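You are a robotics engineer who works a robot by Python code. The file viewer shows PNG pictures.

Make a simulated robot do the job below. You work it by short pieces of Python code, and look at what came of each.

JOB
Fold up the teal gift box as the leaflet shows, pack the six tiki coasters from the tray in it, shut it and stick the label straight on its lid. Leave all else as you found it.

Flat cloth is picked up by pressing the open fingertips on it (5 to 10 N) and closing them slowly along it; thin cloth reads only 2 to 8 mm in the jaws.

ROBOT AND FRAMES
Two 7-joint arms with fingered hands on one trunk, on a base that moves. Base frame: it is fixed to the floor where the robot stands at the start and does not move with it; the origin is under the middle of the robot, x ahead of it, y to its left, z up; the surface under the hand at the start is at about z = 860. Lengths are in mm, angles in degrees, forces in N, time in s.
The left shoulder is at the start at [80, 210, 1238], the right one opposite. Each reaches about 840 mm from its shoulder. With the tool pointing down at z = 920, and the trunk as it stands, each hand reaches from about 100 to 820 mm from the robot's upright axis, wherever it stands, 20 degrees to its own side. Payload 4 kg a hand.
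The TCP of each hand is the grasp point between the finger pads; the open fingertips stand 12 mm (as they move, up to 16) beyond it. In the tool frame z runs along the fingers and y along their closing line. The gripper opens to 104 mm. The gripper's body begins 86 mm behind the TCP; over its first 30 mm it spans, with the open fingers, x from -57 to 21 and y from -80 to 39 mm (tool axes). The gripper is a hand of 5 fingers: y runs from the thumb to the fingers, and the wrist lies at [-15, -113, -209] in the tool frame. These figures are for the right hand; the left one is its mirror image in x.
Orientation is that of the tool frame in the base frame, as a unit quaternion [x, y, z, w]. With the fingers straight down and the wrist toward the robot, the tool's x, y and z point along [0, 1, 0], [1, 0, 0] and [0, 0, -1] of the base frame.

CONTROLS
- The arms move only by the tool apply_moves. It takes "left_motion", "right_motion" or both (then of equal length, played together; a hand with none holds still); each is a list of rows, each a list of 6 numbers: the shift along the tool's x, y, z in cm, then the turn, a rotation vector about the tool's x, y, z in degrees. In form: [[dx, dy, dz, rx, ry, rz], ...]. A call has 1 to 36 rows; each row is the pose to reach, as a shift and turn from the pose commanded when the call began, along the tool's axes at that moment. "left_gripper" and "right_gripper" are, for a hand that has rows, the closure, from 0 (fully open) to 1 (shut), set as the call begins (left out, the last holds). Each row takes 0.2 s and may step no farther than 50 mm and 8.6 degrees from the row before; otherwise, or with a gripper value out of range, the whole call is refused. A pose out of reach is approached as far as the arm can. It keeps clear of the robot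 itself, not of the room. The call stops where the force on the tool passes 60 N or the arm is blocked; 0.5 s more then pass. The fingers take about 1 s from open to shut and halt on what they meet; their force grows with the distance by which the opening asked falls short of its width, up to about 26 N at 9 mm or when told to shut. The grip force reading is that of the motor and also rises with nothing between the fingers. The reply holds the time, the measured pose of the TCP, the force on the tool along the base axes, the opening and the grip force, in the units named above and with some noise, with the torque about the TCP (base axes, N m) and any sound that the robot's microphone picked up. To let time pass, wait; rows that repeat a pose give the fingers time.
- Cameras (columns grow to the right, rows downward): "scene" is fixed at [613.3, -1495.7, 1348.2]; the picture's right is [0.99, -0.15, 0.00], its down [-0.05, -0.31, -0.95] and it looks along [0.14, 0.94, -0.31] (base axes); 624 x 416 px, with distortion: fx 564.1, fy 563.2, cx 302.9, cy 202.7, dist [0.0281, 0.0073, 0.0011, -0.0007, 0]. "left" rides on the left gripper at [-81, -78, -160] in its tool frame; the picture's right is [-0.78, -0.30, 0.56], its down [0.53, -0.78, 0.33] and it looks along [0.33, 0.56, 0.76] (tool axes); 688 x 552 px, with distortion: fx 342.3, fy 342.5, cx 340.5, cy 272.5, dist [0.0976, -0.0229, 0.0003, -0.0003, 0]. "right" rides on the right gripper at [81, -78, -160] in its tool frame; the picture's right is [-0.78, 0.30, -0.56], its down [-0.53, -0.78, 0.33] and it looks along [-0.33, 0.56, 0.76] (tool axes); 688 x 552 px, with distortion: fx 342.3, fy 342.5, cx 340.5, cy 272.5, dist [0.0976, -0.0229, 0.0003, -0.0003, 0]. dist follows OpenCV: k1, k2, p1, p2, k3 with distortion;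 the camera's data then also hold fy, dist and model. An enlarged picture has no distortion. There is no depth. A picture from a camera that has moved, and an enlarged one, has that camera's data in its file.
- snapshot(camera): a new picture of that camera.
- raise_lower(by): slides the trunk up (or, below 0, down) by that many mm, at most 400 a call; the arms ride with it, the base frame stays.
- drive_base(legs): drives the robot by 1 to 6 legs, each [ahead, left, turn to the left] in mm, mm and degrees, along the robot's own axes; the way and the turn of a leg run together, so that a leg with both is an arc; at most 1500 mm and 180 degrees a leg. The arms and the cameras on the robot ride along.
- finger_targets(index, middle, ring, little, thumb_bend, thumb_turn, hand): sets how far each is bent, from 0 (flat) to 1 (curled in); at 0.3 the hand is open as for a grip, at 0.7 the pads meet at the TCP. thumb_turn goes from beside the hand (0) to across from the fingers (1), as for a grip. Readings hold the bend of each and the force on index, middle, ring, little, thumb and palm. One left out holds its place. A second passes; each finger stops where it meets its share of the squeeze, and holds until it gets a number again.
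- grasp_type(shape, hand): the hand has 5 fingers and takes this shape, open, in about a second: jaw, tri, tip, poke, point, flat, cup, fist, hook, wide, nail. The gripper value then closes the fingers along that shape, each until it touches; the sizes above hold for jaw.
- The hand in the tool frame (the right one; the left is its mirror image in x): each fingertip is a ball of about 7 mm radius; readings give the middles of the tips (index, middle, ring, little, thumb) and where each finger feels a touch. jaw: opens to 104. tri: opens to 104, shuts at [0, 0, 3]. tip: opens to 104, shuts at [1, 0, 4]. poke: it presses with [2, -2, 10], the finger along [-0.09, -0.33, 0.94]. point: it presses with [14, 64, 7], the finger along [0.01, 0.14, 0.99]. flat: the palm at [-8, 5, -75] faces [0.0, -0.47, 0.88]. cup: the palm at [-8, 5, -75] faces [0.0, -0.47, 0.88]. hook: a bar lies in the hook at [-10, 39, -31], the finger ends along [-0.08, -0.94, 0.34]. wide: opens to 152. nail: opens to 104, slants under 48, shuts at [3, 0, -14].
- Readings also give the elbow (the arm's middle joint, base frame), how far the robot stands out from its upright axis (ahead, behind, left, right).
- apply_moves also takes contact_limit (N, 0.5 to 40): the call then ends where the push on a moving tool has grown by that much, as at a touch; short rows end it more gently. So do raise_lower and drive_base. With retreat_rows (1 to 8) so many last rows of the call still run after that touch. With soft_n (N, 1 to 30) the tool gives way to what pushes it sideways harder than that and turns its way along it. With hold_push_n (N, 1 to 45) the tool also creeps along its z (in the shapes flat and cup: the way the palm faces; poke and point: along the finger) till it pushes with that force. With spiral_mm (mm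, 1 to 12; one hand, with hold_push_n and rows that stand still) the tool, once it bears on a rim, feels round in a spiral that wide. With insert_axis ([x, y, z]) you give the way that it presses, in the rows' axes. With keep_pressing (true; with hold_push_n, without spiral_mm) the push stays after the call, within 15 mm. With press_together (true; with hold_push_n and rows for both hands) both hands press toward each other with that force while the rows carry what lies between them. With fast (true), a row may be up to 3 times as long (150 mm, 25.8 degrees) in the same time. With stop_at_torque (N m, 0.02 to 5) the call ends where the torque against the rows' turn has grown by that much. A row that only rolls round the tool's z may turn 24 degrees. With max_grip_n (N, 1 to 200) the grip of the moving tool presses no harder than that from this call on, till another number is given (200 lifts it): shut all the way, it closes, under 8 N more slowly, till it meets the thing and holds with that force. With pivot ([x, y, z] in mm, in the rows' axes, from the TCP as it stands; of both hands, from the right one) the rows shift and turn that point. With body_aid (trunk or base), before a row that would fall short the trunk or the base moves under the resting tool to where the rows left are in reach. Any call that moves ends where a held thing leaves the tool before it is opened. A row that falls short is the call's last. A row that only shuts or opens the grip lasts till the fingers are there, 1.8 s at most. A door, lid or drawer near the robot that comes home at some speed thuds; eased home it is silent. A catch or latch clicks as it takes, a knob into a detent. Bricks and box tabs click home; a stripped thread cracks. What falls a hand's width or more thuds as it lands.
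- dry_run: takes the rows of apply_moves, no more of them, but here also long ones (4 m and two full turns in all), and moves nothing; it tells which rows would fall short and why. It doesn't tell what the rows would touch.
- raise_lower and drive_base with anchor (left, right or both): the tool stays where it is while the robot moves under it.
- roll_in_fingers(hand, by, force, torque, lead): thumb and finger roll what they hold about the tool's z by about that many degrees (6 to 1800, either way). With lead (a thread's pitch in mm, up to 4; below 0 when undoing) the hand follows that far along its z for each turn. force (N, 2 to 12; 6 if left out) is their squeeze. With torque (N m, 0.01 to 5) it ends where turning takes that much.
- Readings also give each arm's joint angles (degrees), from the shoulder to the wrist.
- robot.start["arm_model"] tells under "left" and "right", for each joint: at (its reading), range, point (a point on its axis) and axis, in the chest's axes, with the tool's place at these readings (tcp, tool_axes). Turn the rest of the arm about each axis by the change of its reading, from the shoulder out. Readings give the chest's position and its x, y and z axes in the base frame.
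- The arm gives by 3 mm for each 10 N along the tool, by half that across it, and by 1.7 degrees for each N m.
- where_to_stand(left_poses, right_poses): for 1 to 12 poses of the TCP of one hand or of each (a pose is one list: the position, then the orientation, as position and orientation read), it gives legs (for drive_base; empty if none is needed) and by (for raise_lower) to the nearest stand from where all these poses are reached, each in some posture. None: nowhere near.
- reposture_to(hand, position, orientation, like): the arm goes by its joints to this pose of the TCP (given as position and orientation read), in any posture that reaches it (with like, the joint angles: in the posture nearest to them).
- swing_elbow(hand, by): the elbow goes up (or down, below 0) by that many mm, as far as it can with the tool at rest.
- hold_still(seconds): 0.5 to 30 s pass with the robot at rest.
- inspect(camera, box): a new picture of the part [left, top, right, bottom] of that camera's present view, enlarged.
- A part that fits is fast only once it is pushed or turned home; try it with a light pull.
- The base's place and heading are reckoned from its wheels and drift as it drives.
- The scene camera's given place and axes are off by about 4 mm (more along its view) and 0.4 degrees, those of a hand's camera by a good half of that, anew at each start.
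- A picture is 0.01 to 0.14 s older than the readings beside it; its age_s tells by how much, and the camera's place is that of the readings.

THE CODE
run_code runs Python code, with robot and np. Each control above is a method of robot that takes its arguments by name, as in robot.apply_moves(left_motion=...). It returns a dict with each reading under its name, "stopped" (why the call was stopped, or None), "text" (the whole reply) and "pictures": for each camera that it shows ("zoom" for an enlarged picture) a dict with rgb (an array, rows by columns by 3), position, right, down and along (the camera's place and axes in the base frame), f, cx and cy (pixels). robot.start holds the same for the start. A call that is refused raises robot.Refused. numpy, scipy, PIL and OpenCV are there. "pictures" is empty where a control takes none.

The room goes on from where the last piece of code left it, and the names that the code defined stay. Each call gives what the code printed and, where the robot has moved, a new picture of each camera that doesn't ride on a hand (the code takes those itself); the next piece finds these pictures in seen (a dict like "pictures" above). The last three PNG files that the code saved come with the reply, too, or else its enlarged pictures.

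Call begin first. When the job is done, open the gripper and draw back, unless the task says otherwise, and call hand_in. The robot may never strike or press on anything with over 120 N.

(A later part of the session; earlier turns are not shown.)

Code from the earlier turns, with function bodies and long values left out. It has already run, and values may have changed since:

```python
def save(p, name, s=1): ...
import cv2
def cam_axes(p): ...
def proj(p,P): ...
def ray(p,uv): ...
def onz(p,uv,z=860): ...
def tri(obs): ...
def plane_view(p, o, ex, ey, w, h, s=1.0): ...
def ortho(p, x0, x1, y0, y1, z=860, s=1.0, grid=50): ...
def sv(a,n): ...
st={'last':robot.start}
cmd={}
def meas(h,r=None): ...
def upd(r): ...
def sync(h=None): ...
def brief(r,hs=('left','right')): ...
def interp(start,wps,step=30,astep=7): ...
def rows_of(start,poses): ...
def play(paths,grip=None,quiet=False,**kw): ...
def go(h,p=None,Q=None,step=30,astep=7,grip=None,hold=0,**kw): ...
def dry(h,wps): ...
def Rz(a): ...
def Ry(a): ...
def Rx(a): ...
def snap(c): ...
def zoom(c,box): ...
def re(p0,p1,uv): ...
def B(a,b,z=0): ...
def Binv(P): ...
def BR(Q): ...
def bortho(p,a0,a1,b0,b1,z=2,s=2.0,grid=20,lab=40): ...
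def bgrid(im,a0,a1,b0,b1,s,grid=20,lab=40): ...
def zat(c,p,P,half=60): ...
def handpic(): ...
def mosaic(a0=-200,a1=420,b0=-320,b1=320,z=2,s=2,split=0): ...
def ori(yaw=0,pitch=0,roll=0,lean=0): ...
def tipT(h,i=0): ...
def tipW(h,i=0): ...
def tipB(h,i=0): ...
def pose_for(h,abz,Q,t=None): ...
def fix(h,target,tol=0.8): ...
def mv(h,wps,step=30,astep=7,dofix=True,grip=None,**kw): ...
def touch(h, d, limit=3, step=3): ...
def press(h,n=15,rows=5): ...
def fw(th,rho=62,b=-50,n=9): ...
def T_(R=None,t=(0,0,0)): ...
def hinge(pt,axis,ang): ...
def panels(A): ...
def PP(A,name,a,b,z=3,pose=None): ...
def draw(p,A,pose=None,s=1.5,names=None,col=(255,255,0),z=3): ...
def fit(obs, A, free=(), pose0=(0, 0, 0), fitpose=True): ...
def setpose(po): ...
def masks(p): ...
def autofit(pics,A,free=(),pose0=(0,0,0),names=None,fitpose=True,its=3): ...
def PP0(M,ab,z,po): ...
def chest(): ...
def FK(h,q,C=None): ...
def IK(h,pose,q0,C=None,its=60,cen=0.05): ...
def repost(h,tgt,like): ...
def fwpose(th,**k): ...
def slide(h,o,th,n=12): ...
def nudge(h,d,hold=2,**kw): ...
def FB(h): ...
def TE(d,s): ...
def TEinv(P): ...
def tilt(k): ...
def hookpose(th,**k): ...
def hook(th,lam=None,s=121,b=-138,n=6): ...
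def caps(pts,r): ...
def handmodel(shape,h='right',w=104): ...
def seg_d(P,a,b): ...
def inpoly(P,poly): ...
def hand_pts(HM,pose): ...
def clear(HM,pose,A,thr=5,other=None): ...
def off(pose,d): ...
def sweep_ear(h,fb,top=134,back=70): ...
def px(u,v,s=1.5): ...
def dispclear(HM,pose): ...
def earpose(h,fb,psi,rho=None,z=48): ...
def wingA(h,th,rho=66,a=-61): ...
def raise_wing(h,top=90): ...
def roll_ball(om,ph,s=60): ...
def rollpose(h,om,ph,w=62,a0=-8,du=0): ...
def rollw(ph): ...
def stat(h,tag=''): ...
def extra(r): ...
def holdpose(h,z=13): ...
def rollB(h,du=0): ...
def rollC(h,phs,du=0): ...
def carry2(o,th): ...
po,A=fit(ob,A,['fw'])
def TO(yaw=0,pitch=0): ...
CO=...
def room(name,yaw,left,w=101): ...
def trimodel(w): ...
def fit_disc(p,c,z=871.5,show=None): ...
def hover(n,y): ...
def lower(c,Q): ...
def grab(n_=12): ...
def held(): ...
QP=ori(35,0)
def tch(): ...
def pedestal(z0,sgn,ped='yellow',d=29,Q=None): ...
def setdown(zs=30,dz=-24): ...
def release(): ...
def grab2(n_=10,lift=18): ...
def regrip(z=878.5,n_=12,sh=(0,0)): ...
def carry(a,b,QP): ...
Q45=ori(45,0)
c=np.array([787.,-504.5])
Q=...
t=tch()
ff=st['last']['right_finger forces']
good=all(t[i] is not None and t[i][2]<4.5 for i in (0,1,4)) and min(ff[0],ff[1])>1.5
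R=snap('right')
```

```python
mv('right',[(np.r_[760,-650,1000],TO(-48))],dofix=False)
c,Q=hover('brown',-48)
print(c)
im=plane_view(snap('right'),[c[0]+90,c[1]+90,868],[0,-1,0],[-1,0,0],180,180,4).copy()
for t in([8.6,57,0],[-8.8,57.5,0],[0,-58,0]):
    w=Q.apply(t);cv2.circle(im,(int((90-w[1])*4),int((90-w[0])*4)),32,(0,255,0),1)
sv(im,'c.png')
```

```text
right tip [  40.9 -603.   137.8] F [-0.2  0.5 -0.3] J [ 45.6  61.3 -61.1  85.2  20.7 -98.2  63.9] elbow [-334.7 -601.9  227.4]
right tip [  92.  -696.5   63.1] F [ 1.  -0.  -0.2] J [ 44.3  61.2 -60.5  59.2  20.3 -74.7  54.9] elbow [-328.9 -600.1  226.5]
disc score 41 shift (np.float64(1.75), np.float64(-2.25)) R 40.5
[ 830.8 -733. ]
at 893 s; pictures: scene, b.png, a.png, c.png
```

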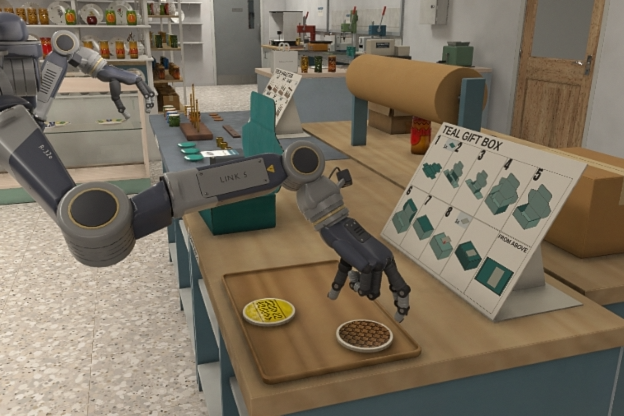

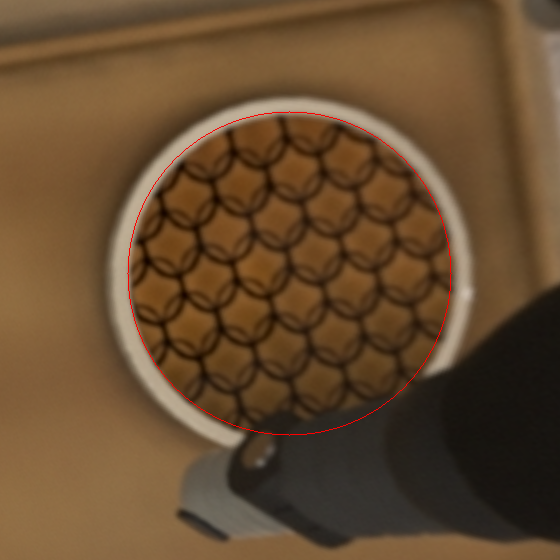

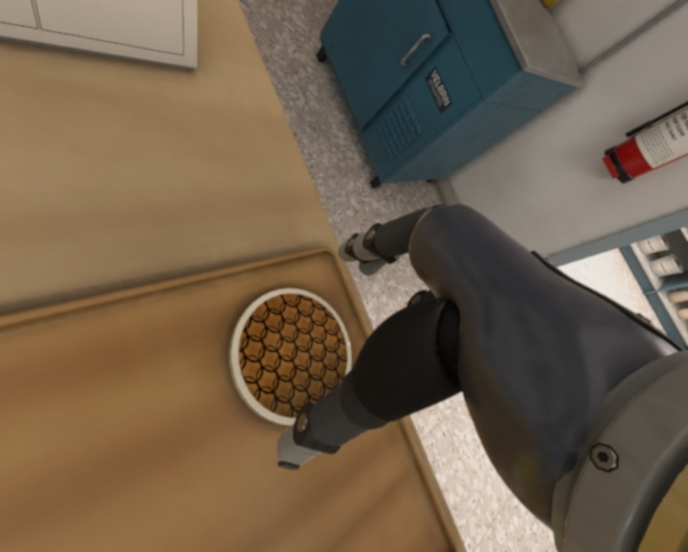

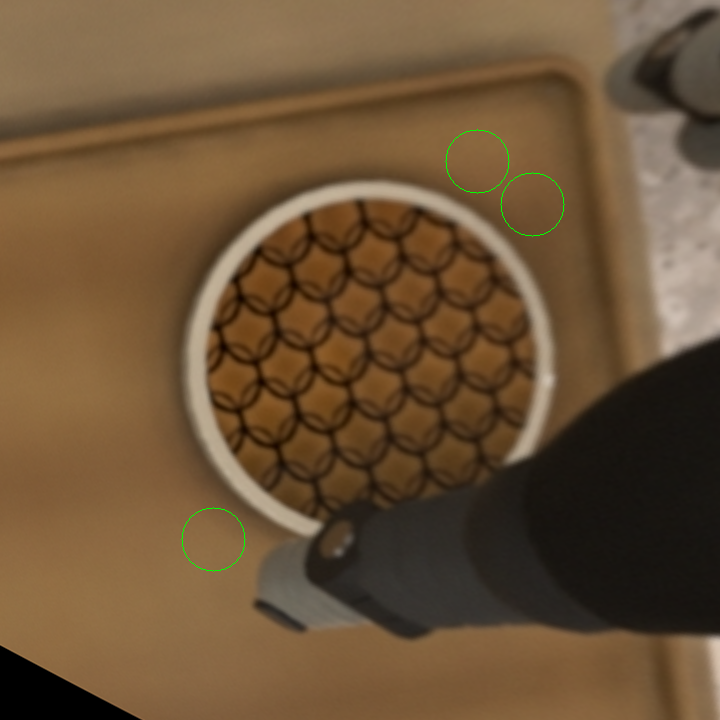

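```python
c=np.array([830.,-733.5])
lower(c,Q)
if meas('right')[0][2]<879.5:
    ok=grab2(lift=19)
    if ok:
        P=pedestal(0,+1,Q=TO(-40))
        R=snap('right');save(R,'a.png')
        cb=fit_disc(R,meas('right')[0][:2],z=878.5);p,Q=meas('right');print(Q.inv().apply(np.r_[cb,878]-p))
```

```text
right tip [  91.3 -699.9   24.8] F [0.7 0.1 0.4] J [ 43.9  58.  -60.8  55.8  18.2 -69.9  55.9] elbow [-332.4 -590.7  209.3]
R p [ 830.8 -735.1  877.1] cmd-p [0. 0. 0.] dR 0.0 F [-0.2  0.2  2.5] w 101.2 ff [0.1 1.5 0.  0.  0.  0. ]
STOPPED: stopped in row 8 (right hand): the force on the tool changed by as much as was asked; the commanded pose now lies on the row's line, as far along as the tool got
  >> right joints allow a turn about the tool's z of: [50.0, -90.0] | stopped in row 8 (right hand): the force on the tool changed by as much as was asked; the commanded pose now lies on the row's line, as far along as the tool got
right touch tip [  91.9 -701.8   14.8]
TCP z 877.1 [np.float64(874.8), np.float64(873.5), np.float64(874.9)]
shut (91.1, [1.8, 8.5, 0.0, 0.0, 8.1, 0.0]) F [-0.8, 0.2, 4.1] z 876.1 [870.9, 873.3, 872.6] [[7.4, 47.4, 6.6], [-9.0, 46.1, 6.0], None, None, [1.3, -45.3, 4.0]] []
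lifted (89.9, [2.2, 5.8, 0.0, 0.1, 8.3, 0.0]) F [0.8, -0.2, -1.0] None [[6.8, 43.0, 5.2], [-6.6, 43.3, 4.9], None, None, [0.0, -46.1, 2.5]] []
R p [ 780.3 -689.1  894.9] cmd-p [0. 0. 0.] dR 0.0 F [-0.2  0.1  0.5] w 72.8 ff [0.1 0.  0.1 0.  0.  0.1]
STOPPED: stopped in row 6 (right hand): the held thing left the tool; the commanded pose is now the measured one
  >> right joints allow a turn about the tool's z of: [80.0, -120.0] | stopped in row 6 (right hand): the held thing left the tool; the commanded pose is now the measured one
right tip [  48.7 -637.6   28.8] F [-0.2  0.1  0.5] J [ 49.1  51.1 -63.8  73.8  13.8 -78.2  58.1] elbow [-367.  -585.5  186.6]
(72.8, [0.1, 0.0, 0.1, 0.0, 0.0, 0.1]) []
R p [ 782.7 -688.7  883.9] cmd-p [0. 0. 0.] dR 0.0 F [-1.2  0.   0.6] w 40.9 ff [0.  0.  0.1 0.  0.  0. ]
STOPPED: stopped in row 7 (right hand): the force on the tool changed by as much as was asked; the commanded pose now lies on the row's line, as far along as the tool got
  >> right joints allow a turn about the tool's z of: [80.0, -120.0] | stopped in row 7 (right hand): the force on the tool changed by as much as was asked; the commanded pose now lies on the row's line, as far along as the tool got
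right touch tip [  54.  -639.9   19.1]
(40.9, [0.0, 0.0, 0.1, 0.0, 0.0, 0.0]) [] z 883.9 ["stopped in row 7 (right hand): the force on the tool changed by as much as was asked; the commanded pose now lies on the row's line, as far along as the tool got"]
disc score 25 shift (np.float64(11.0), np.float64(-9.25)) R 39.5
[-0.9 14.3  5.9]
at 904 s; pictures: scene, a.png
```

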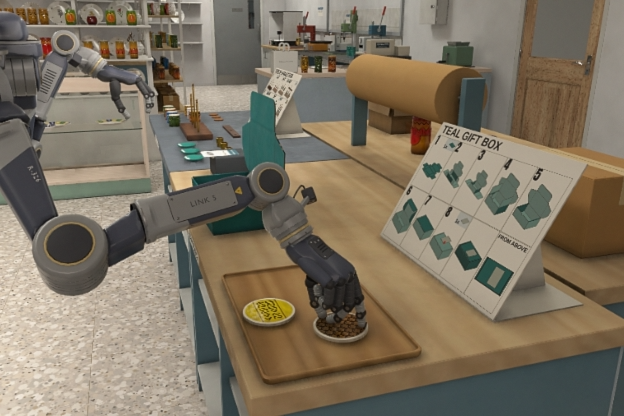

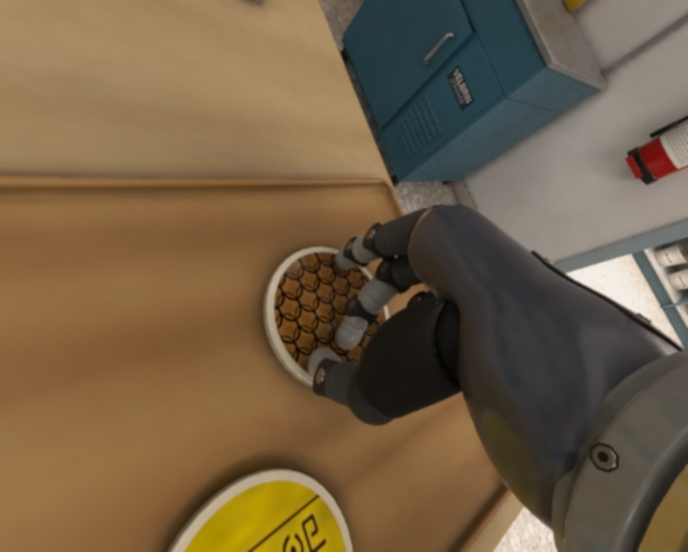

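```python
sync('right');p,Q=cmd['right']
mv('right',[(np.r_[p[:2],925],Q)],step=12,dofix=False)
r=upd(robot.apply_moves(right_motion=[[0]*6]*4,right_gripper=0.02,max_grip_n=200))
CO['brown']=(795,-700)
Q=TO(-40);mv('right',[(np.r_[CO['brown'],925],Q)])
R=snap('right');c=fit_disc(R,CO['brown'],show='b.png');CO['brown']=tuple(c);print(c)
cy=fit_disc(R,CO['yellow']);print(cy)
save(zoom('scene',[230,280,400,365]),'c.png')
```

```text
right tip [  23.4 -602.4   60. ] F [-0.3  0.3 -1.3] J [ 48.3  53.2 -61.3  76.1  15.1 -82.5  56.7] elbow [-358.3 -593.   191.9]
right tip [  73.6 -653.9   60.7] F [-0.3  0.6 -0.7] J [ 49.   54.8 -60.4  72.3  18.7 -77.3  49.4] elbow [-361.9 -596.1  196.1]
disc score 46 shift (np.float64(2.75), np.float64(-1.25)) R 41
[ 797.8 -701.2]
disc score 17 shift (np.float64(3.0), np.float64(-2.75)) R 39.5
[ 687.  -637.8]
at 916 s; pictures: scene, b.png, c.png
```

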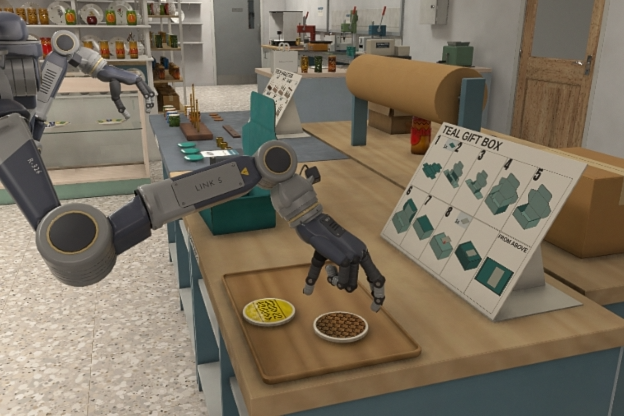

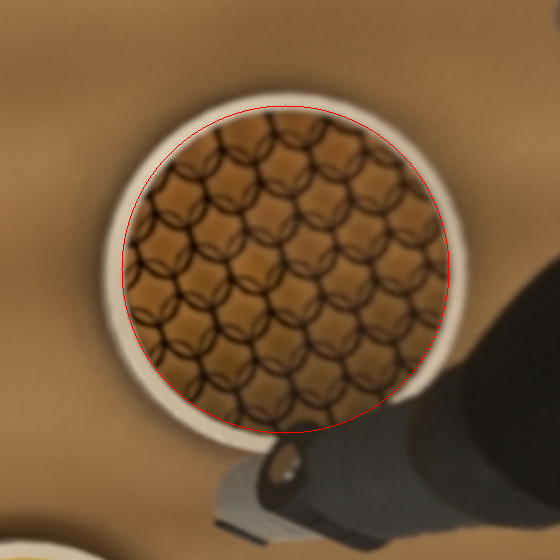

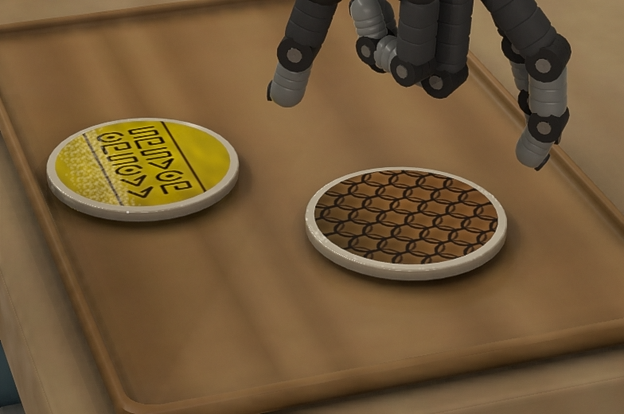

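```python
def pedestal(sgn,ped='yellow',d=29,Q=None,step=11):
    p,Q0=cmd['right'];Q=Q0 if Q is None else Q
    P=np.array(CO[ped])+Q.apply([sgn*d,0,0])[:2]
    ok=mv('right',[(np.r_[P,p[2]],Q)],step=step,astep=4,dofix=False);print(held(),tch())
    if not ok: return False
    r=touch('right',[0,0,-10],2.0,step=2);print(held(),tch(),'z',meas('right')[0][2],extra(r))
    return True
c=np.array([796.,-702.5])
lower(c,Q)
if meas('right')[0][2]<879.5:
    ok=grab2(n_=9,lift=14)
    if ok:
        ok=pedestal(+1)
        R=snap('right');save(R,'a.png')
        cb=fit_disc(R,meas('right')[0][:2],z=878.5);p,Q=meas('right');print(Q.inv().apply(np.r_[cb,878]-p))
```

```text
right tip [  70.5 -658.3   24. ] F [ 0.1  0.2 -0.6] J [ 49.3  52.3 -62.5  68.9  17.4 -72.4  50. ] elbow [-367.2 -593.   190.4]
R p [ 795.6 -705.3  875.9] cmd-p [0. 0. 0.] dR 0.0 F [-0.2  0.6 -0.2] w 96.0 ff [0.  0.5 0.  0.1 0.  0. ]
STOPPED: stopped in row 8 (right hand): the force on the tool changed by as much as was asked; the commanded pose now lies on the row's line, as far along as the tool got
  >> right joints allow a turn about the tool's z of: [80.0, -100.0] | stopped in row 8 (right hand): the force on the tool changed by as much as was asked; the commanded pose now lies on the row's line, as far along as the tool got
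right touch tip [  70.6 -659.5   12.3]
TCP z 875.9 [np.float64(872.3), np.float64(872.1), np.float64(874.1)]
shut (85.2, [4.4, 7.1, 0.0, 0.1, 7.4, 0.1]) F [1.2, -0.3, 3.6] z 876.1 [872.1, 872.7, 872.9] [[8.3, 43.2, 3.3], [-9.0, 45.9, 8.4], None, None, [-0.5, -44.6, 3.2]] []
lifted (85.0, [3.8, 4.2, 0.0, 0.0, 7.9, 0.0]) F [-0.7, 0.2, -0.9] None [[8.3, 44.1, 4.4], [-7.6, 43.3, 2.8], None, None, [0.9, -46.2, 4.8]] []
right tip [ -10.8 -540.2   24.2] F [-0.5  0.2 -0.4] J [ 53.2  39.  -70.4  94.9   5.3 -88.8  60.3] elbow [-402.9 -558.8  139.8]
(85.0, [3.9, 4.3, 0.0, 0.0, 7.8, 0.0]) [[8.1, 43.9, 3.8], [-6.8, 42.0, 2.9], None, None, [1.3, -46.2, 3.9]]
R p [ 699.6 -611.8  883.8] cmd-p [0. 0. 0.] dR 0.0 F [ 0.   0.3 -0.3] w 85.0 ff [4.1 4.2 0.1 0.1 8.  0. ]
STOPPED: stopped in row 4 (right hand): the force on the tool changed by as much as was asked; the commanded pose now lies on the row's line, as far along as the tool got
  >> right joints allow a turn about the tool's z of: [50.0, -210.0] | stopped in row 4 (right hand): the force on the tool changed by as much as was asked; the commanded pose now lies on the row's line, as far along as the tool got
right touch tip [  -9.7 -540.9   19.2]
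(85.0, [4.1, 4.2, 0.1, 0.1, 8.0, 0.0]) [[8.4, 44.3, 3.7], [-6.7, 43.2, 2.3], None, None, [1.1, -46.3, 3.5]] z 883.8 ["stopped in row 4 (right hand): the force on the tool changed by as much as was asked; the commanded pose now lies on the row's line, as far along as the tool got"]
disc score 34 shift (np.float64(4.0), np.float64(2.5)) R 41
[4.2 2.2 5.8]
at 931 s; pictures: scene, a.png
```

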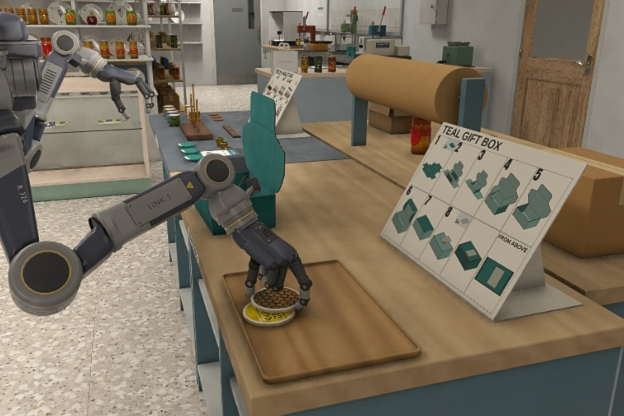

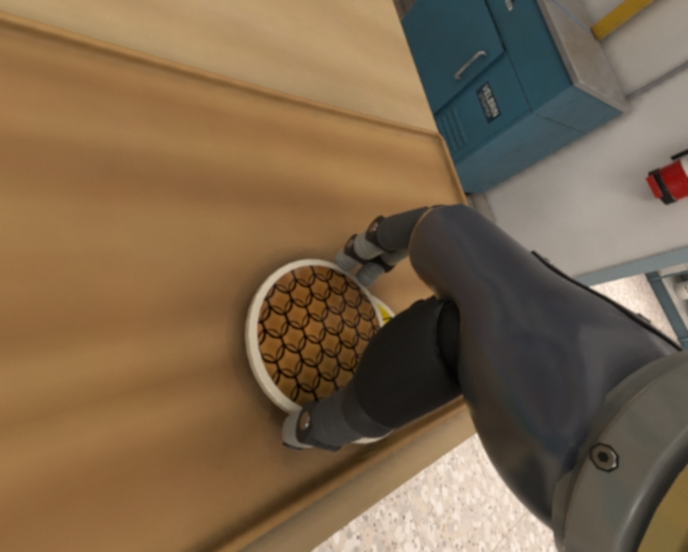

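```python
regrip(z=878,sh=(1.0,0))
t=tch();ff=st['last']['right_finger forces']
good=all(t[i] is not None and t[i][2]<4.2 for i in (0,1,4)) and min(ff[0],ff[1])>1.5
print('good',good)
if good and carry(13,-40,Q45):
    setdown(38,-22)
R=snap('right');save(R,'a.png')
```

```text
open (97.2, [0.0, 0.0, 0.0, 0.0, 0.0, 0.0]) []
right touch tip [  -2.5 -545.4   14.6]
z 878.3 (97.2, [0.0, 0.0, 0.1, 0.0, 0.0, 0.1])
shut (80.1, [6.8, 5.5, 0.1, 0.0, 12.4, 0.1]) [[7.2, 47.2, -1.5], [-7.6, 46.1, 0.1], None, None, [-0.1, -42.3, 0.9]] [0.2, -0.3, 0.0] []
lifted (80.1, [6.7, 5.2, 0.1, 0.0, 12.4, 0.0]) [[7.5, 48.1, -1.0], [-7.9, 46.8, -1.3], None, None, [0.7, -41.8, 1.3]] [0.1, 0.0, -0.7] None []
[[8.9, 51.5, 3.6], [-8.3, 49.2, 4.6], [-24.4, -5.5, -64.8], [-36.4, -4.6, -69.9], [-0.2, -46.3, 2.7]]
good True
right tip [ 40.9   1.8 118.9] F [-0.5  0.  -0.8] J [ -9.6  69.3 -61.4  57.8  49.8 -64.4  11.2] elbow [-211.8 -383.2  264.4]
(80.2, [7.9, 4.7, 0.0, 0.0, 12.5, 0.0]) [[7.7, 47.3, -1.8], [-6.8, 46.5, -0.6], None, None, [1.0, -42.4, 1.3]]
right tip [43.1  3.2 35.1] F [-0.2  0.5 -1.4] J [-10.5  62.  -64.5  52.6  46.7 -54.    9.6] elbow [-229.3 -381.8  231.8]
(80.3, [7.9, 4.2, 0.0, 0.1, 12.2, 0.1]) [[9.2, 47.5, -2.2], [-6.4, 47.2, -2.3], None, None, [0.7, -41.5, 0.8]]
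R p [ 659.8 -137.2  889.7] cmd-p [0. 0. 0.] dR 0.0 F [0.  0.1 1. ] w 82.6 ff [ 7.8  5.   0.1  0.  11.8  0.1]
STOPPED: stopped in row 6 (right hand): the force on the tool changed by as much as was asked; the commanded pose now lies on the row's line, as far along as the tool got
  >> right joints allow a turn about the tool's z of: [80.0, -50.0] | stopped in row 6 (right hand): the force on the tool changed by as much as was asked; the commanded pose now lies on the row's line, as far along as the tool got
right touch tip [40.8  0.6 26.5]
(82.6, [7.8, 5.0, 0.1, 0.0, 11.8, 0.1]) [[8.0, 46.4, -1.6], [-8.0, 46.6, -1.2], None, None, [-0.8, -43.1, 0.4]] TCP [ 11.3 -41.8  29.7] ["stopped in row 6 (right hand): the force on the tool changed by as much as was asked; the commanded pose now lies on the row's line, as far along as the tool got"]
at 957 s; pictures: scene, a.png
```

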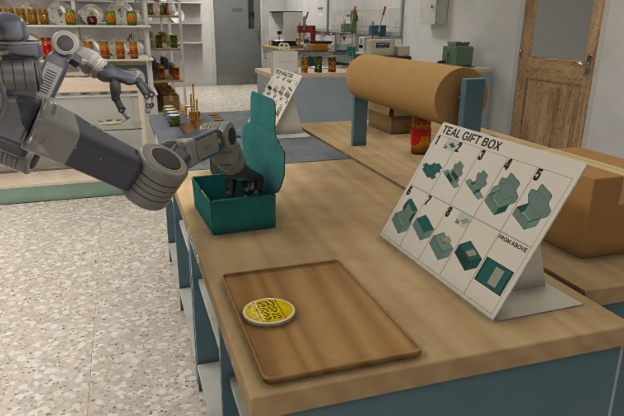

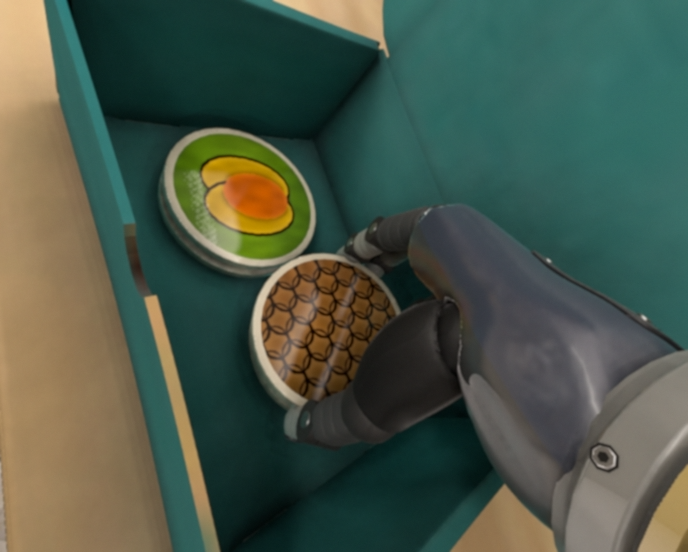

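```python
p,Q=cmd['right']
go('right',meas('right')[0]+Q.apply([0,2.5,-2]),hold=1,quiet=True)
r=touch('right',[0,0,-12],3.0,step=2);print(held(),tch(),'TCP',Binv(meas('right')[0]),r['right_ft_force'])
r=upd(robot.apply_moves(right_motion=[[0]*6]*4,right_gripper=1.0,max_grip_n=2));print(held(),tch(),extra(r))
release()
R=snap('right');save(R,'a.png')
```

```text
R p [ 661.9 -134.2  889.5] cmd-p [0. 0. 0.] dR 0.0 F [0.5 0.4 1. ] w 80.0 ff [ 8.1  6.   0.   0.  12.4  0. ]
STOPPED: stopped in row 5 (right hand): the force on the tool changed by as much as was asked; the commanded pose now lies on the row's line, as far along as the tool got
  >> right joints allow a turn about the tool's z of: [80.0, -50.0] | stopped in row 5 (right hand): the force on the tool changed by as much as was asked; the commanded pose now lies on the row's line, as far along as the tool got
right touch tip [43.5  3.1 26.4]
(80.0, [8.1, 6.0, 0.0, 0.0, 12.4, 0.0]) [[8.4, 47.0, -1.2], [-8.5, 46.5, -0.9], None, None, [-0.8, -41.7, 0.7]] TCP [ 14.  -39.3  29.5] [0.5, 0.4, 1.0]
(85.8, [2.6, 2.1, 0.1, 0.0, 3.2, 0.1]) [[7.8, 46.7, -2.0], [-6.9, 45.1, 2.1], None, None, [-1.6, -42.4, 0.9]] []
open (98.2, [0.0, 0.0, 0.0, 0.0, 0.0, 0.0]) [-0.1, -0.4, 0.7] []
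right tip [45.3  8.2 36.1] F [0.8 0.  0.8] J [-10.9  62.1 -63.7  52.3  46.3 -54.3   9.4] elbow [-230.5 -382.   230.4]
right tip [ 46.9   9.5 138.1] F [-0.4  0.4 -1.4] J [-10.8  71.9 -60.   56.6  50.8 -66.6  10.8] elbow [-208.8 -375.9  276.5]
at 964 s; pictures: scene, a.png
```

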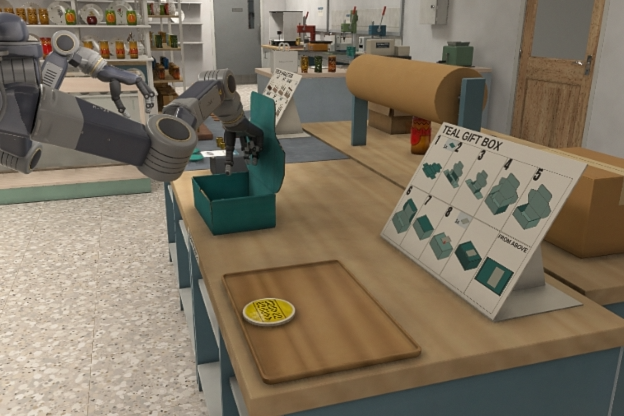

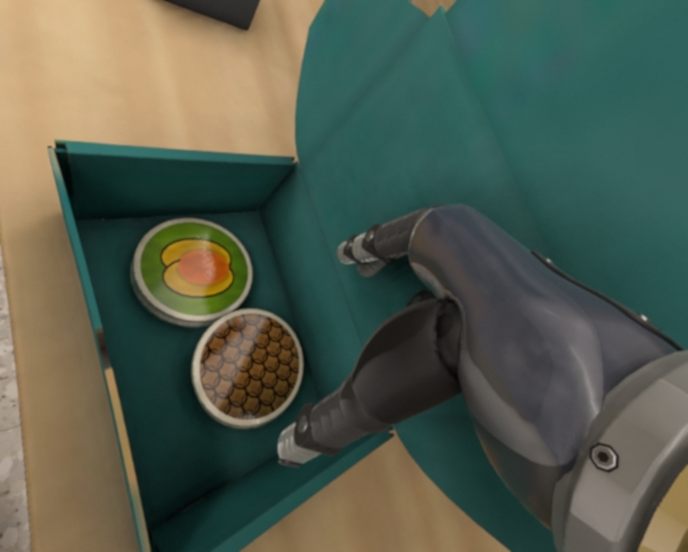

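```python
mv('right',[(B(-25,-150,150),Q45),(np.r_[700,-560,1000],TO(50))],dofix=False)
print(dry('right',[(np.r_[CO['yellow'],960],TO(88)),(np.r_[CO['yellow'],874],TO(88)),(np.r_[655,-640,874],TO(88))])[:600])
c,Q=hover('yellow',88)
print(c)
R=snap('right')
im=plane_view(R,[c[0]+90,c[1]+90,872],[0,-1,0],[-1,0,0],180,180,4).copy();sv(im,'c.png')
```

```text
right tip [  -6.4 -416.9  135.7] F [-0.4  0.5 -0.4] J [ 53.1  57.7 -55.1  85.5  71.7 -85.5 -32.8] elbow [-367.8 -611.5  207.5]
every row is in reach
right fingertips at the last pose, as now bent (base frame): [[639.0, -585.0, 872.0], [655.0, -582.0, 872.0], [680.0, -644.0, 932.0], [691.0, -643.0, 938.0], [661.0, -697.0, 874.0]]
right tip [ -72.4 -475.8   61.9] F [-0.  -0.2  1.2] J [ 52.5  59.9 -57.2  58.8  85.  -98.5 -87.8] elbow [-359.9 -616.2  219.6]
disc score 48 shift (np.float64(-2.0), np.float64(3.25)) R 41
[ 682.  -631.8]
at 971 s; pictures: scene, b.png, a.png, c.png
```

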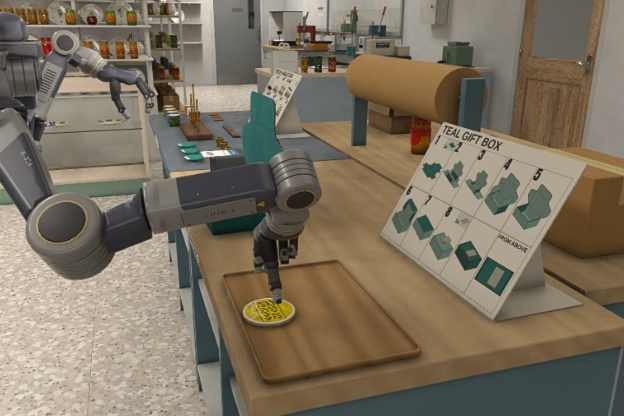

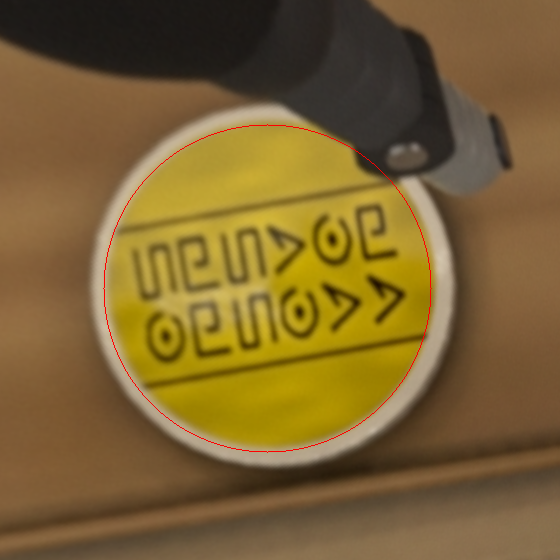

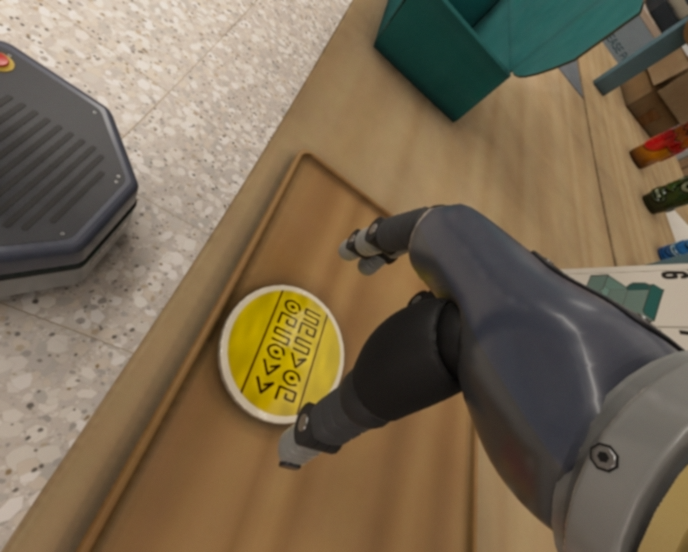

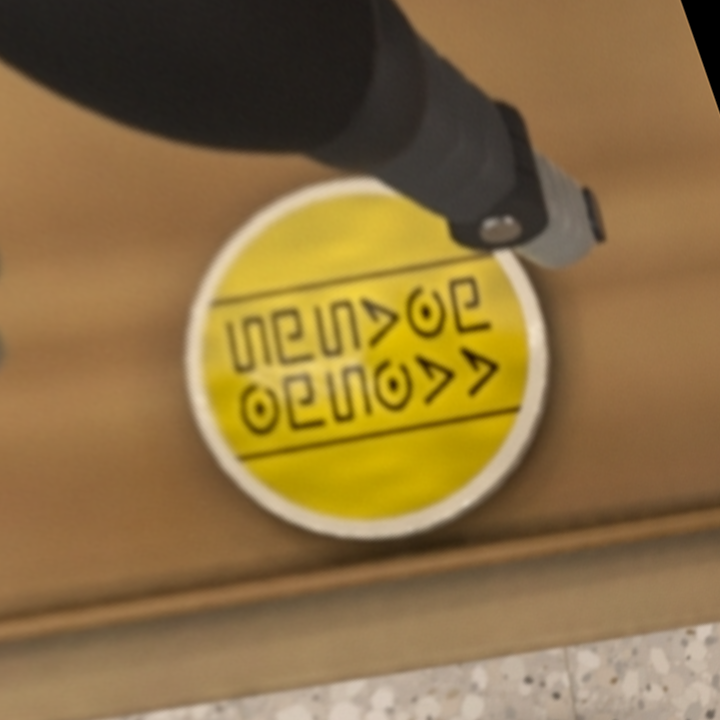

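```python
c=np.array([683.5,-633.3])
lower(c,Q)
if meas('right')[0][2]<879.5:
    ok=grab2(n_=9,lift=18)
    if ok:
        p,Q=cmd['right']
        r=go('right',p+Q.apply([26,0,0]),step=5,contact_limit=3,quiet=True);print(held(),tch(),r['stopped'])
        r=touch('right',[0,0,-16],1.8,step=2);print(held(),tch(),'z',meas('right')[0][2],extra(r))
R=snap('right');save(R,'a.png')
save(zoom('scene',[215,270,335,350]),'c.png')
```

```text
right tip [ -74.2 -474.9   23.9] F [-0.5 -0.4  0. ] J [ 52.   56.7 -58.2  56.3  82.3 -95.6 -91.3] elbow [-367.1 -607.7  206.4]
R p [ 684.3 -631.7  876.5] cmd-p [0. 0. 0.] dR 0.0 F [0.4 0.  0.4] w 98.7 ff [0.1 0.1 0.  0.  0.  0. ]
STOPPED: stopped in row 7 (right hand): the force on the tool changed by as much as was asked; the commanded pose now lies on the row's line, as far along as the tool got
  >> right joints allow a turn about the tool's z of: [180.0, -90.0] | stopped in row 7 (right hand): the force on the tool changed by as much as was asked; the commanded pose now lies on the row's line, as far along as the tool got
right touch tip [ -73.6 -472.4   12.8]
TCP z 876.5 [np.float64(872.8), np.float64(872.7), np.float64(874.5)]
shut (87.2, [0.1, 4.5, 0.1, 0.0, 0.5, 0.0]) F [-0.4, 0.9, 3.1] z 876.4 [872.5, 873.4, 872.7] [None, [-11.2, 46.0, 9.7], None, None, [-1.3, -48.6, 1.6]] []
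lifted (87.5, [3.1, 4.3, 0.0, 0.1, 7.0, 0.0]) F [-0.2, 0.0, -0.6] None [[8.1, 41.3, 4.2], [-8.2, 41.3, 3.7], None, None, [-0.1, -47.8, 4.7]] []
(87.4, [2.9, 4.4, 0.0, 0.1, 6.9, 0.0]) [[7.7, 41.3, 3.8], [-8.4, 40.8, 4.3], None, None, [-0.3, -48.0, 5.1]] None
R p [ 657.1 -637.7  881.2] cmd-p [0. 0. 0.] dR 0.0 F [-0.8 -0.5 -0.1] w 87.3 ff [2.7 3.9 0.1 0.1 6.7 0. ]
STOPPED: stopped in row 8 (right hand): the force on the tool changed by as much as was asked; the commanded pose now lies on the row's line, as far along as the tool got
  >> right joints allow a turn about the tool's z of: [180.0, -100.0] | stopped in row 8 (right hand): the force on the tool changed by as much as was asked; the commanded pose now lies on the row's line, as far along as the tool got
right touch tip [-103.1 -483.1   16. ]
(87.3, [2.7, 3.9, 0.1, 0.1, 6.7, 0.0]) [[8.5, 41.2, 4.8], [-8.0, 41.3, 5.2], None, None, [-0.9, -47.6, 4.0]] z 881.2 ["stopped in row 8 (right hand): the force on the tool changed by as much as was asked; the commanded pose now lies on the row's line, as far along as the tool got"]
at 984 s; pictures: scene, a.png, c.png
```

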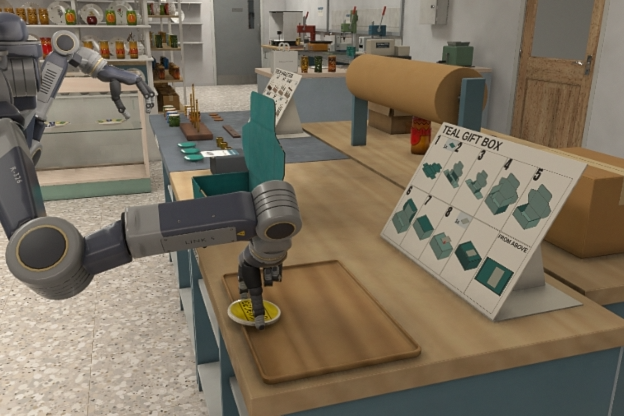

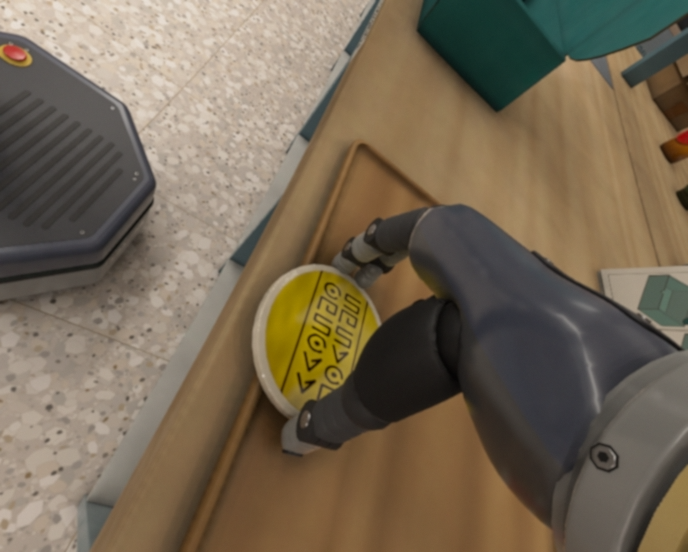

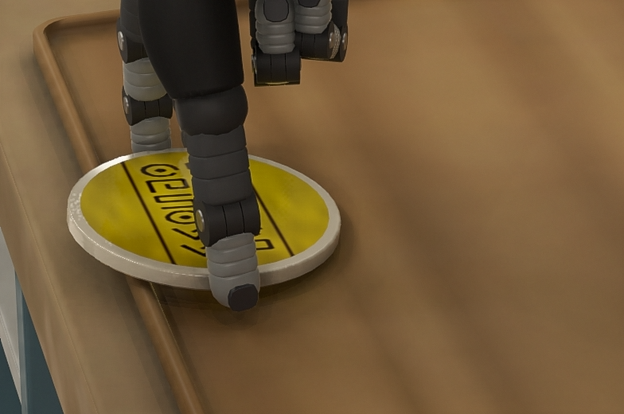

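```python
r=upd(robot.apply_moves(right_motion=[[0]*6]*4,right_gripper=0.02,max_grip_n=200));print('open',held(),extra(r))
p,Q=cmd['right'];go('right',p+Q.apply([0,-2,0]),hold=1,quiet=True)
r=touch('right',[0,0,-9],2.5,step=2);print('z',meas('right')[0][2],held())
r=upd(robot.apply_moves(right_motion=[[0]*6]*7,right_gripper=1.0,max_grip_n=10))
print('shut',held(),tch(),r['right_ft_force'],extra(r))
r=nudge('right',[0,0,14],step=5,hold=2)
print('lifted',held(),tch(),r['right_ft_force'],r['stopped'],extra(r));print(r['right_fingertips'])
save(zoom('scene',[215,270,335,350]),'c.png');R=snap('right');save(R,'a.png')
```

```text
open (97.2, [0.1, 0.0, 0.0, 0.1, 0.0, 0.0]) []
R p [ 657.5 -638.4  876.1] cmd-p [0. 0. 0.] dR 0.0 F [0.  0.  0.9] w 97.2 ff [0.1 0.3 0.  0.1 0.  0.1]
STOPPED: stopped in row 4 (right hand): the force on the tool changed by as much as was asked; the commanded pose now lies on the row's line, as far along as the tool got
  >> right joints allow a turn about the tool's z of: [180.0, -90.0] | stopped in row 4 (right hand): the force on the tool changed by as much as was asked; the commanded pose now lies on the row's line, as far along as the tool got
right touch tip [-100.9 -472.4   12.7]
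z 876.1 (97.2, [0.1, 0.3, 0.0, 0.1, 0.0, 0.1])
shut (86.9, [4.3, 6.1, 0.0, 0.1, 9.3, 0.0]) [[7.6, 43.2, 2.7], [-10.1, 45.1, 5.9], None, None, [-1.6, -45.1, 0.6]] [-0.4, -0.4, 2.3] []
lifted (86.8, [4.3, 4.9, 0.0, 0.1, 9.0, 0.0]) [[7.8, 43.2, 2.0], [-8.8, 43.6, 4.6], None, None, [-1.0, -45.5, 1.3]] [0.6, 0.8, -0.3] None []
[[9.0, 47.9, 4.7], [-8.0, 49.4, 4.3], [-25.3, -5.3, -65.3], [-37.0, -6.2, -70.1], [-0.3, -51.0, 2.7]]
at 994 s; pictures: scene, c.png, a.png
```

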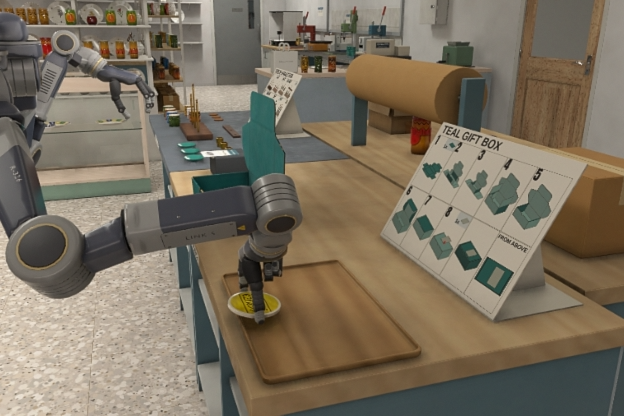

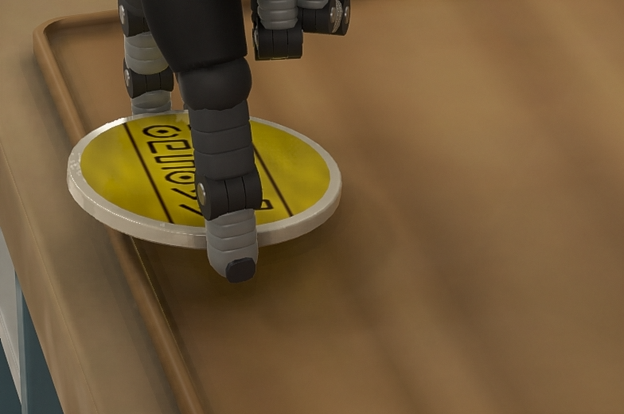

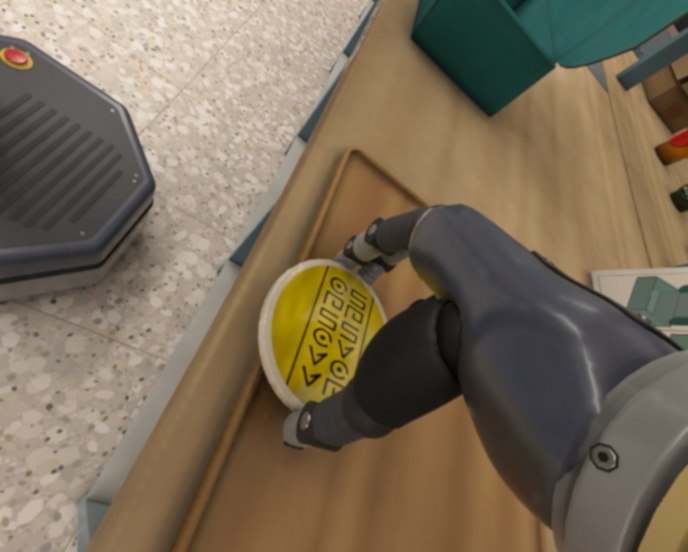

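```python
p,Q=cmd['right']
ok=mv('right',[(np.r_[700,-600,893],TO(70)),(B(-15,-240,30),QP)],step=16,astep=3,dofix=False);print(ok,held(),tch())
print(st['last']['right_fingertips'])
R=snap('right');save(R,'a.png')
```

```text
right tip [  18.4 -206.9   27.2] F [ 0.3  0.6 -0.2] J [ 24.2  42.9 -61.6  84.2  36.9 -67.2   1.9] elbow [-323.3 -503.   150.1]
True (85.6, [4.4, 4.4, 0.1, 0.1, 8.8, 0.0]) [[8.5, 42.6, 2.8], [-8.3, 44.2, 4.0], None, None, [-0.8, -45.1, 0.6]]
[[9.0, 47.9, 4.7], [-8.0, 49.4, 4.3], [-24.8, -4.0, -65.9], [-37.0, -6.2, -70.1], [-0.3, -51.0, 2.7]]
at 1000 s; pictures: scene, a.png
```

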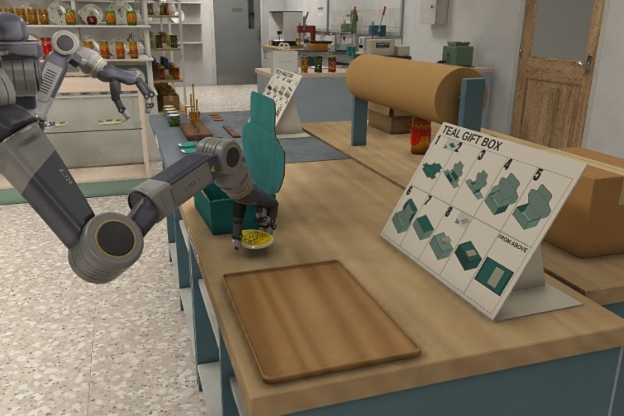

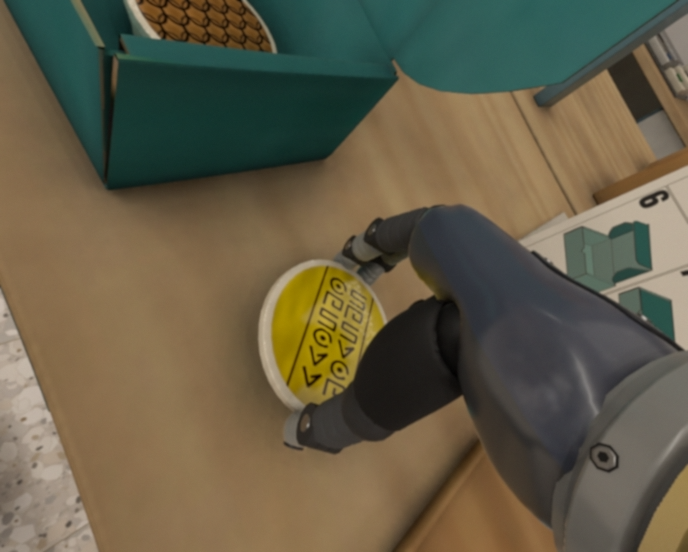

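```python
ok=mv('right',[(B(-15,-230,118),QP),(B(-8,-100,120),QP),(B(-5,54,118),QP)],step=20,astep=3);print(ok,held(),tch())
if ok:
    setdown(38,-22)
R=snap('right');save(R,'a.png')
```

```text
right tip [ 30.   89.4 112.7] F [-0.8  0.2 -0.7] J [-29.6  72.  -54.3  41.2  35.  -63.9  27. ] elbow [-231.7 -287.3  275.8]
True (85.5, [4.6, 4.1, 0.0, 0.1, 8.7, 0.1]) [[8.1, 43.3, 5.2], [-8.2, 43.6, 3.7], None, None, [0.2, -45.3, 0.7]]
right tip [30.4 90.1 33. ] F [-0.3 -0.3 -1. ] J [-32.3  66.2 -54.5  33.7  32.3 -53.4  26.6] elbow [-247.9 -282.7  247.8]
(85.5, [4.8, 4.2, 0.0, 0.1, 8.6, 0.0]) [[7.2, 42.8, 5.9], [-8.0, 43.3, 4.0], None, None, [0.0, -46.1, 0.6]]
R p [623.9 -47.  886.3] cmd-p [0. 0. 0.] dR 0.0 F [-0.3  0.3  0.3] w 85.1 ff [4.8 4.1 0.1 0.  9.  0.1]
STOPPED: stopped in row 8 (right hand): the force on the tool changed by as much as was asked; the commanded pose now lies on the row's line, as far along as the tool got
  >> right joints allow a turn about the tool's z of: [40.0, -40.0] | stopped in row 8 (right hand): the force on the tool changed by as much as was asked; the commanded pose now lies on the row's line, as far along as the tool got
right touch tip [29.1 88.4 21.3]
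(85.1, [4.8, 4.1, 0.1, 0.0, 9.0, 0.1]) [[8.2, 42.5, 3.2], [-7.9, 42.8, 3.9], None, None, [-0.2, -46.0, 0.6]] TCP [-4.5 54.  26.3] ["stopped in row 8 (right hand): the force on the tool changed by as much as was asked; the commanded pose now lies on the row's line, as far along as the tool got"]
at 1010 s; pictures: scene, a.png
```

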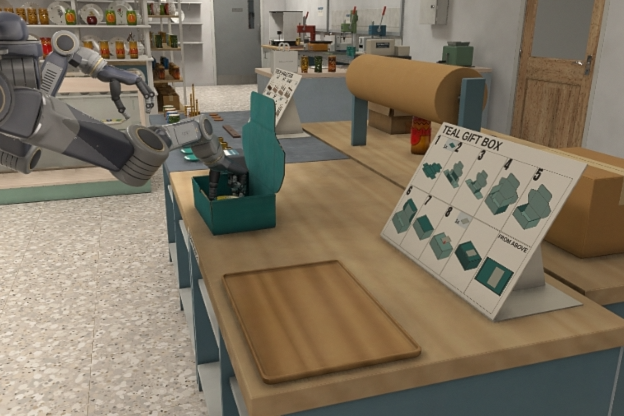

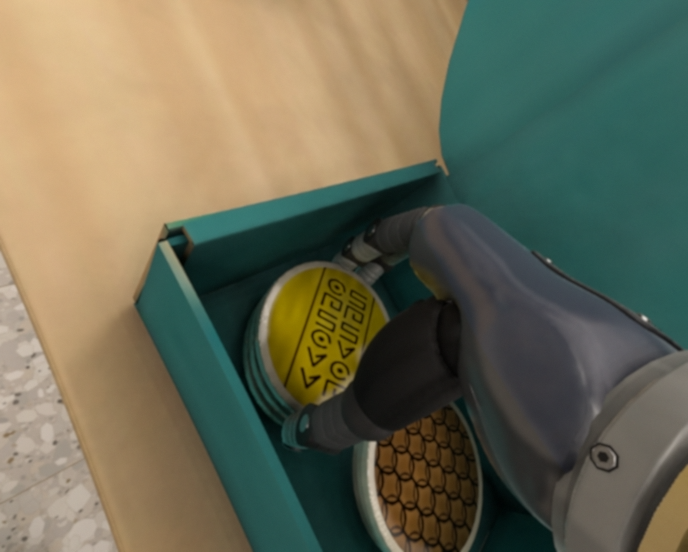

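```python
release()
mv('right',[(B(-40,0,160),QP),(B(-110,-90,200),ori(35,15))],dofix=False)
R=snap('right');save(draw(R,A) if False else R,'a.png')
save(zoom('scene',[378,185,488,285]),'b.png')
save(zoom('scene',[180,85,300,245]),'c.png')
```

```text
open (95.0, [0.1, 0.1, 0.1, 0.0, 0.1, 0.1]) [0.2, 0.1, 1.2] []
right tip [37.5 92.3 34.2] F [-0.1  0.2  0.5] J [-31.9  65.6 -54.3  35.   31.6 -54.   27.1] elbow [-246.9 -282.6  246.8]
right tip [ 36.4  92.5 137.8] F [-0.1  0.3 -0.9] J [-30.1  73.1 -50.8  42.8  33.2 -67.6  26.1] elbow [-230.6 -280.7  281.2]
right tip [-66.4 -51.3 213.4] F [-0.4 -0.3  0.1] J [  1.5  53.1 -57.7 107.3  22.4 -85.1  35.5] elbow [-259.9 -433.6  191.2]
at 1020 s; pictures: scene, a.png, b.png, c.png
```

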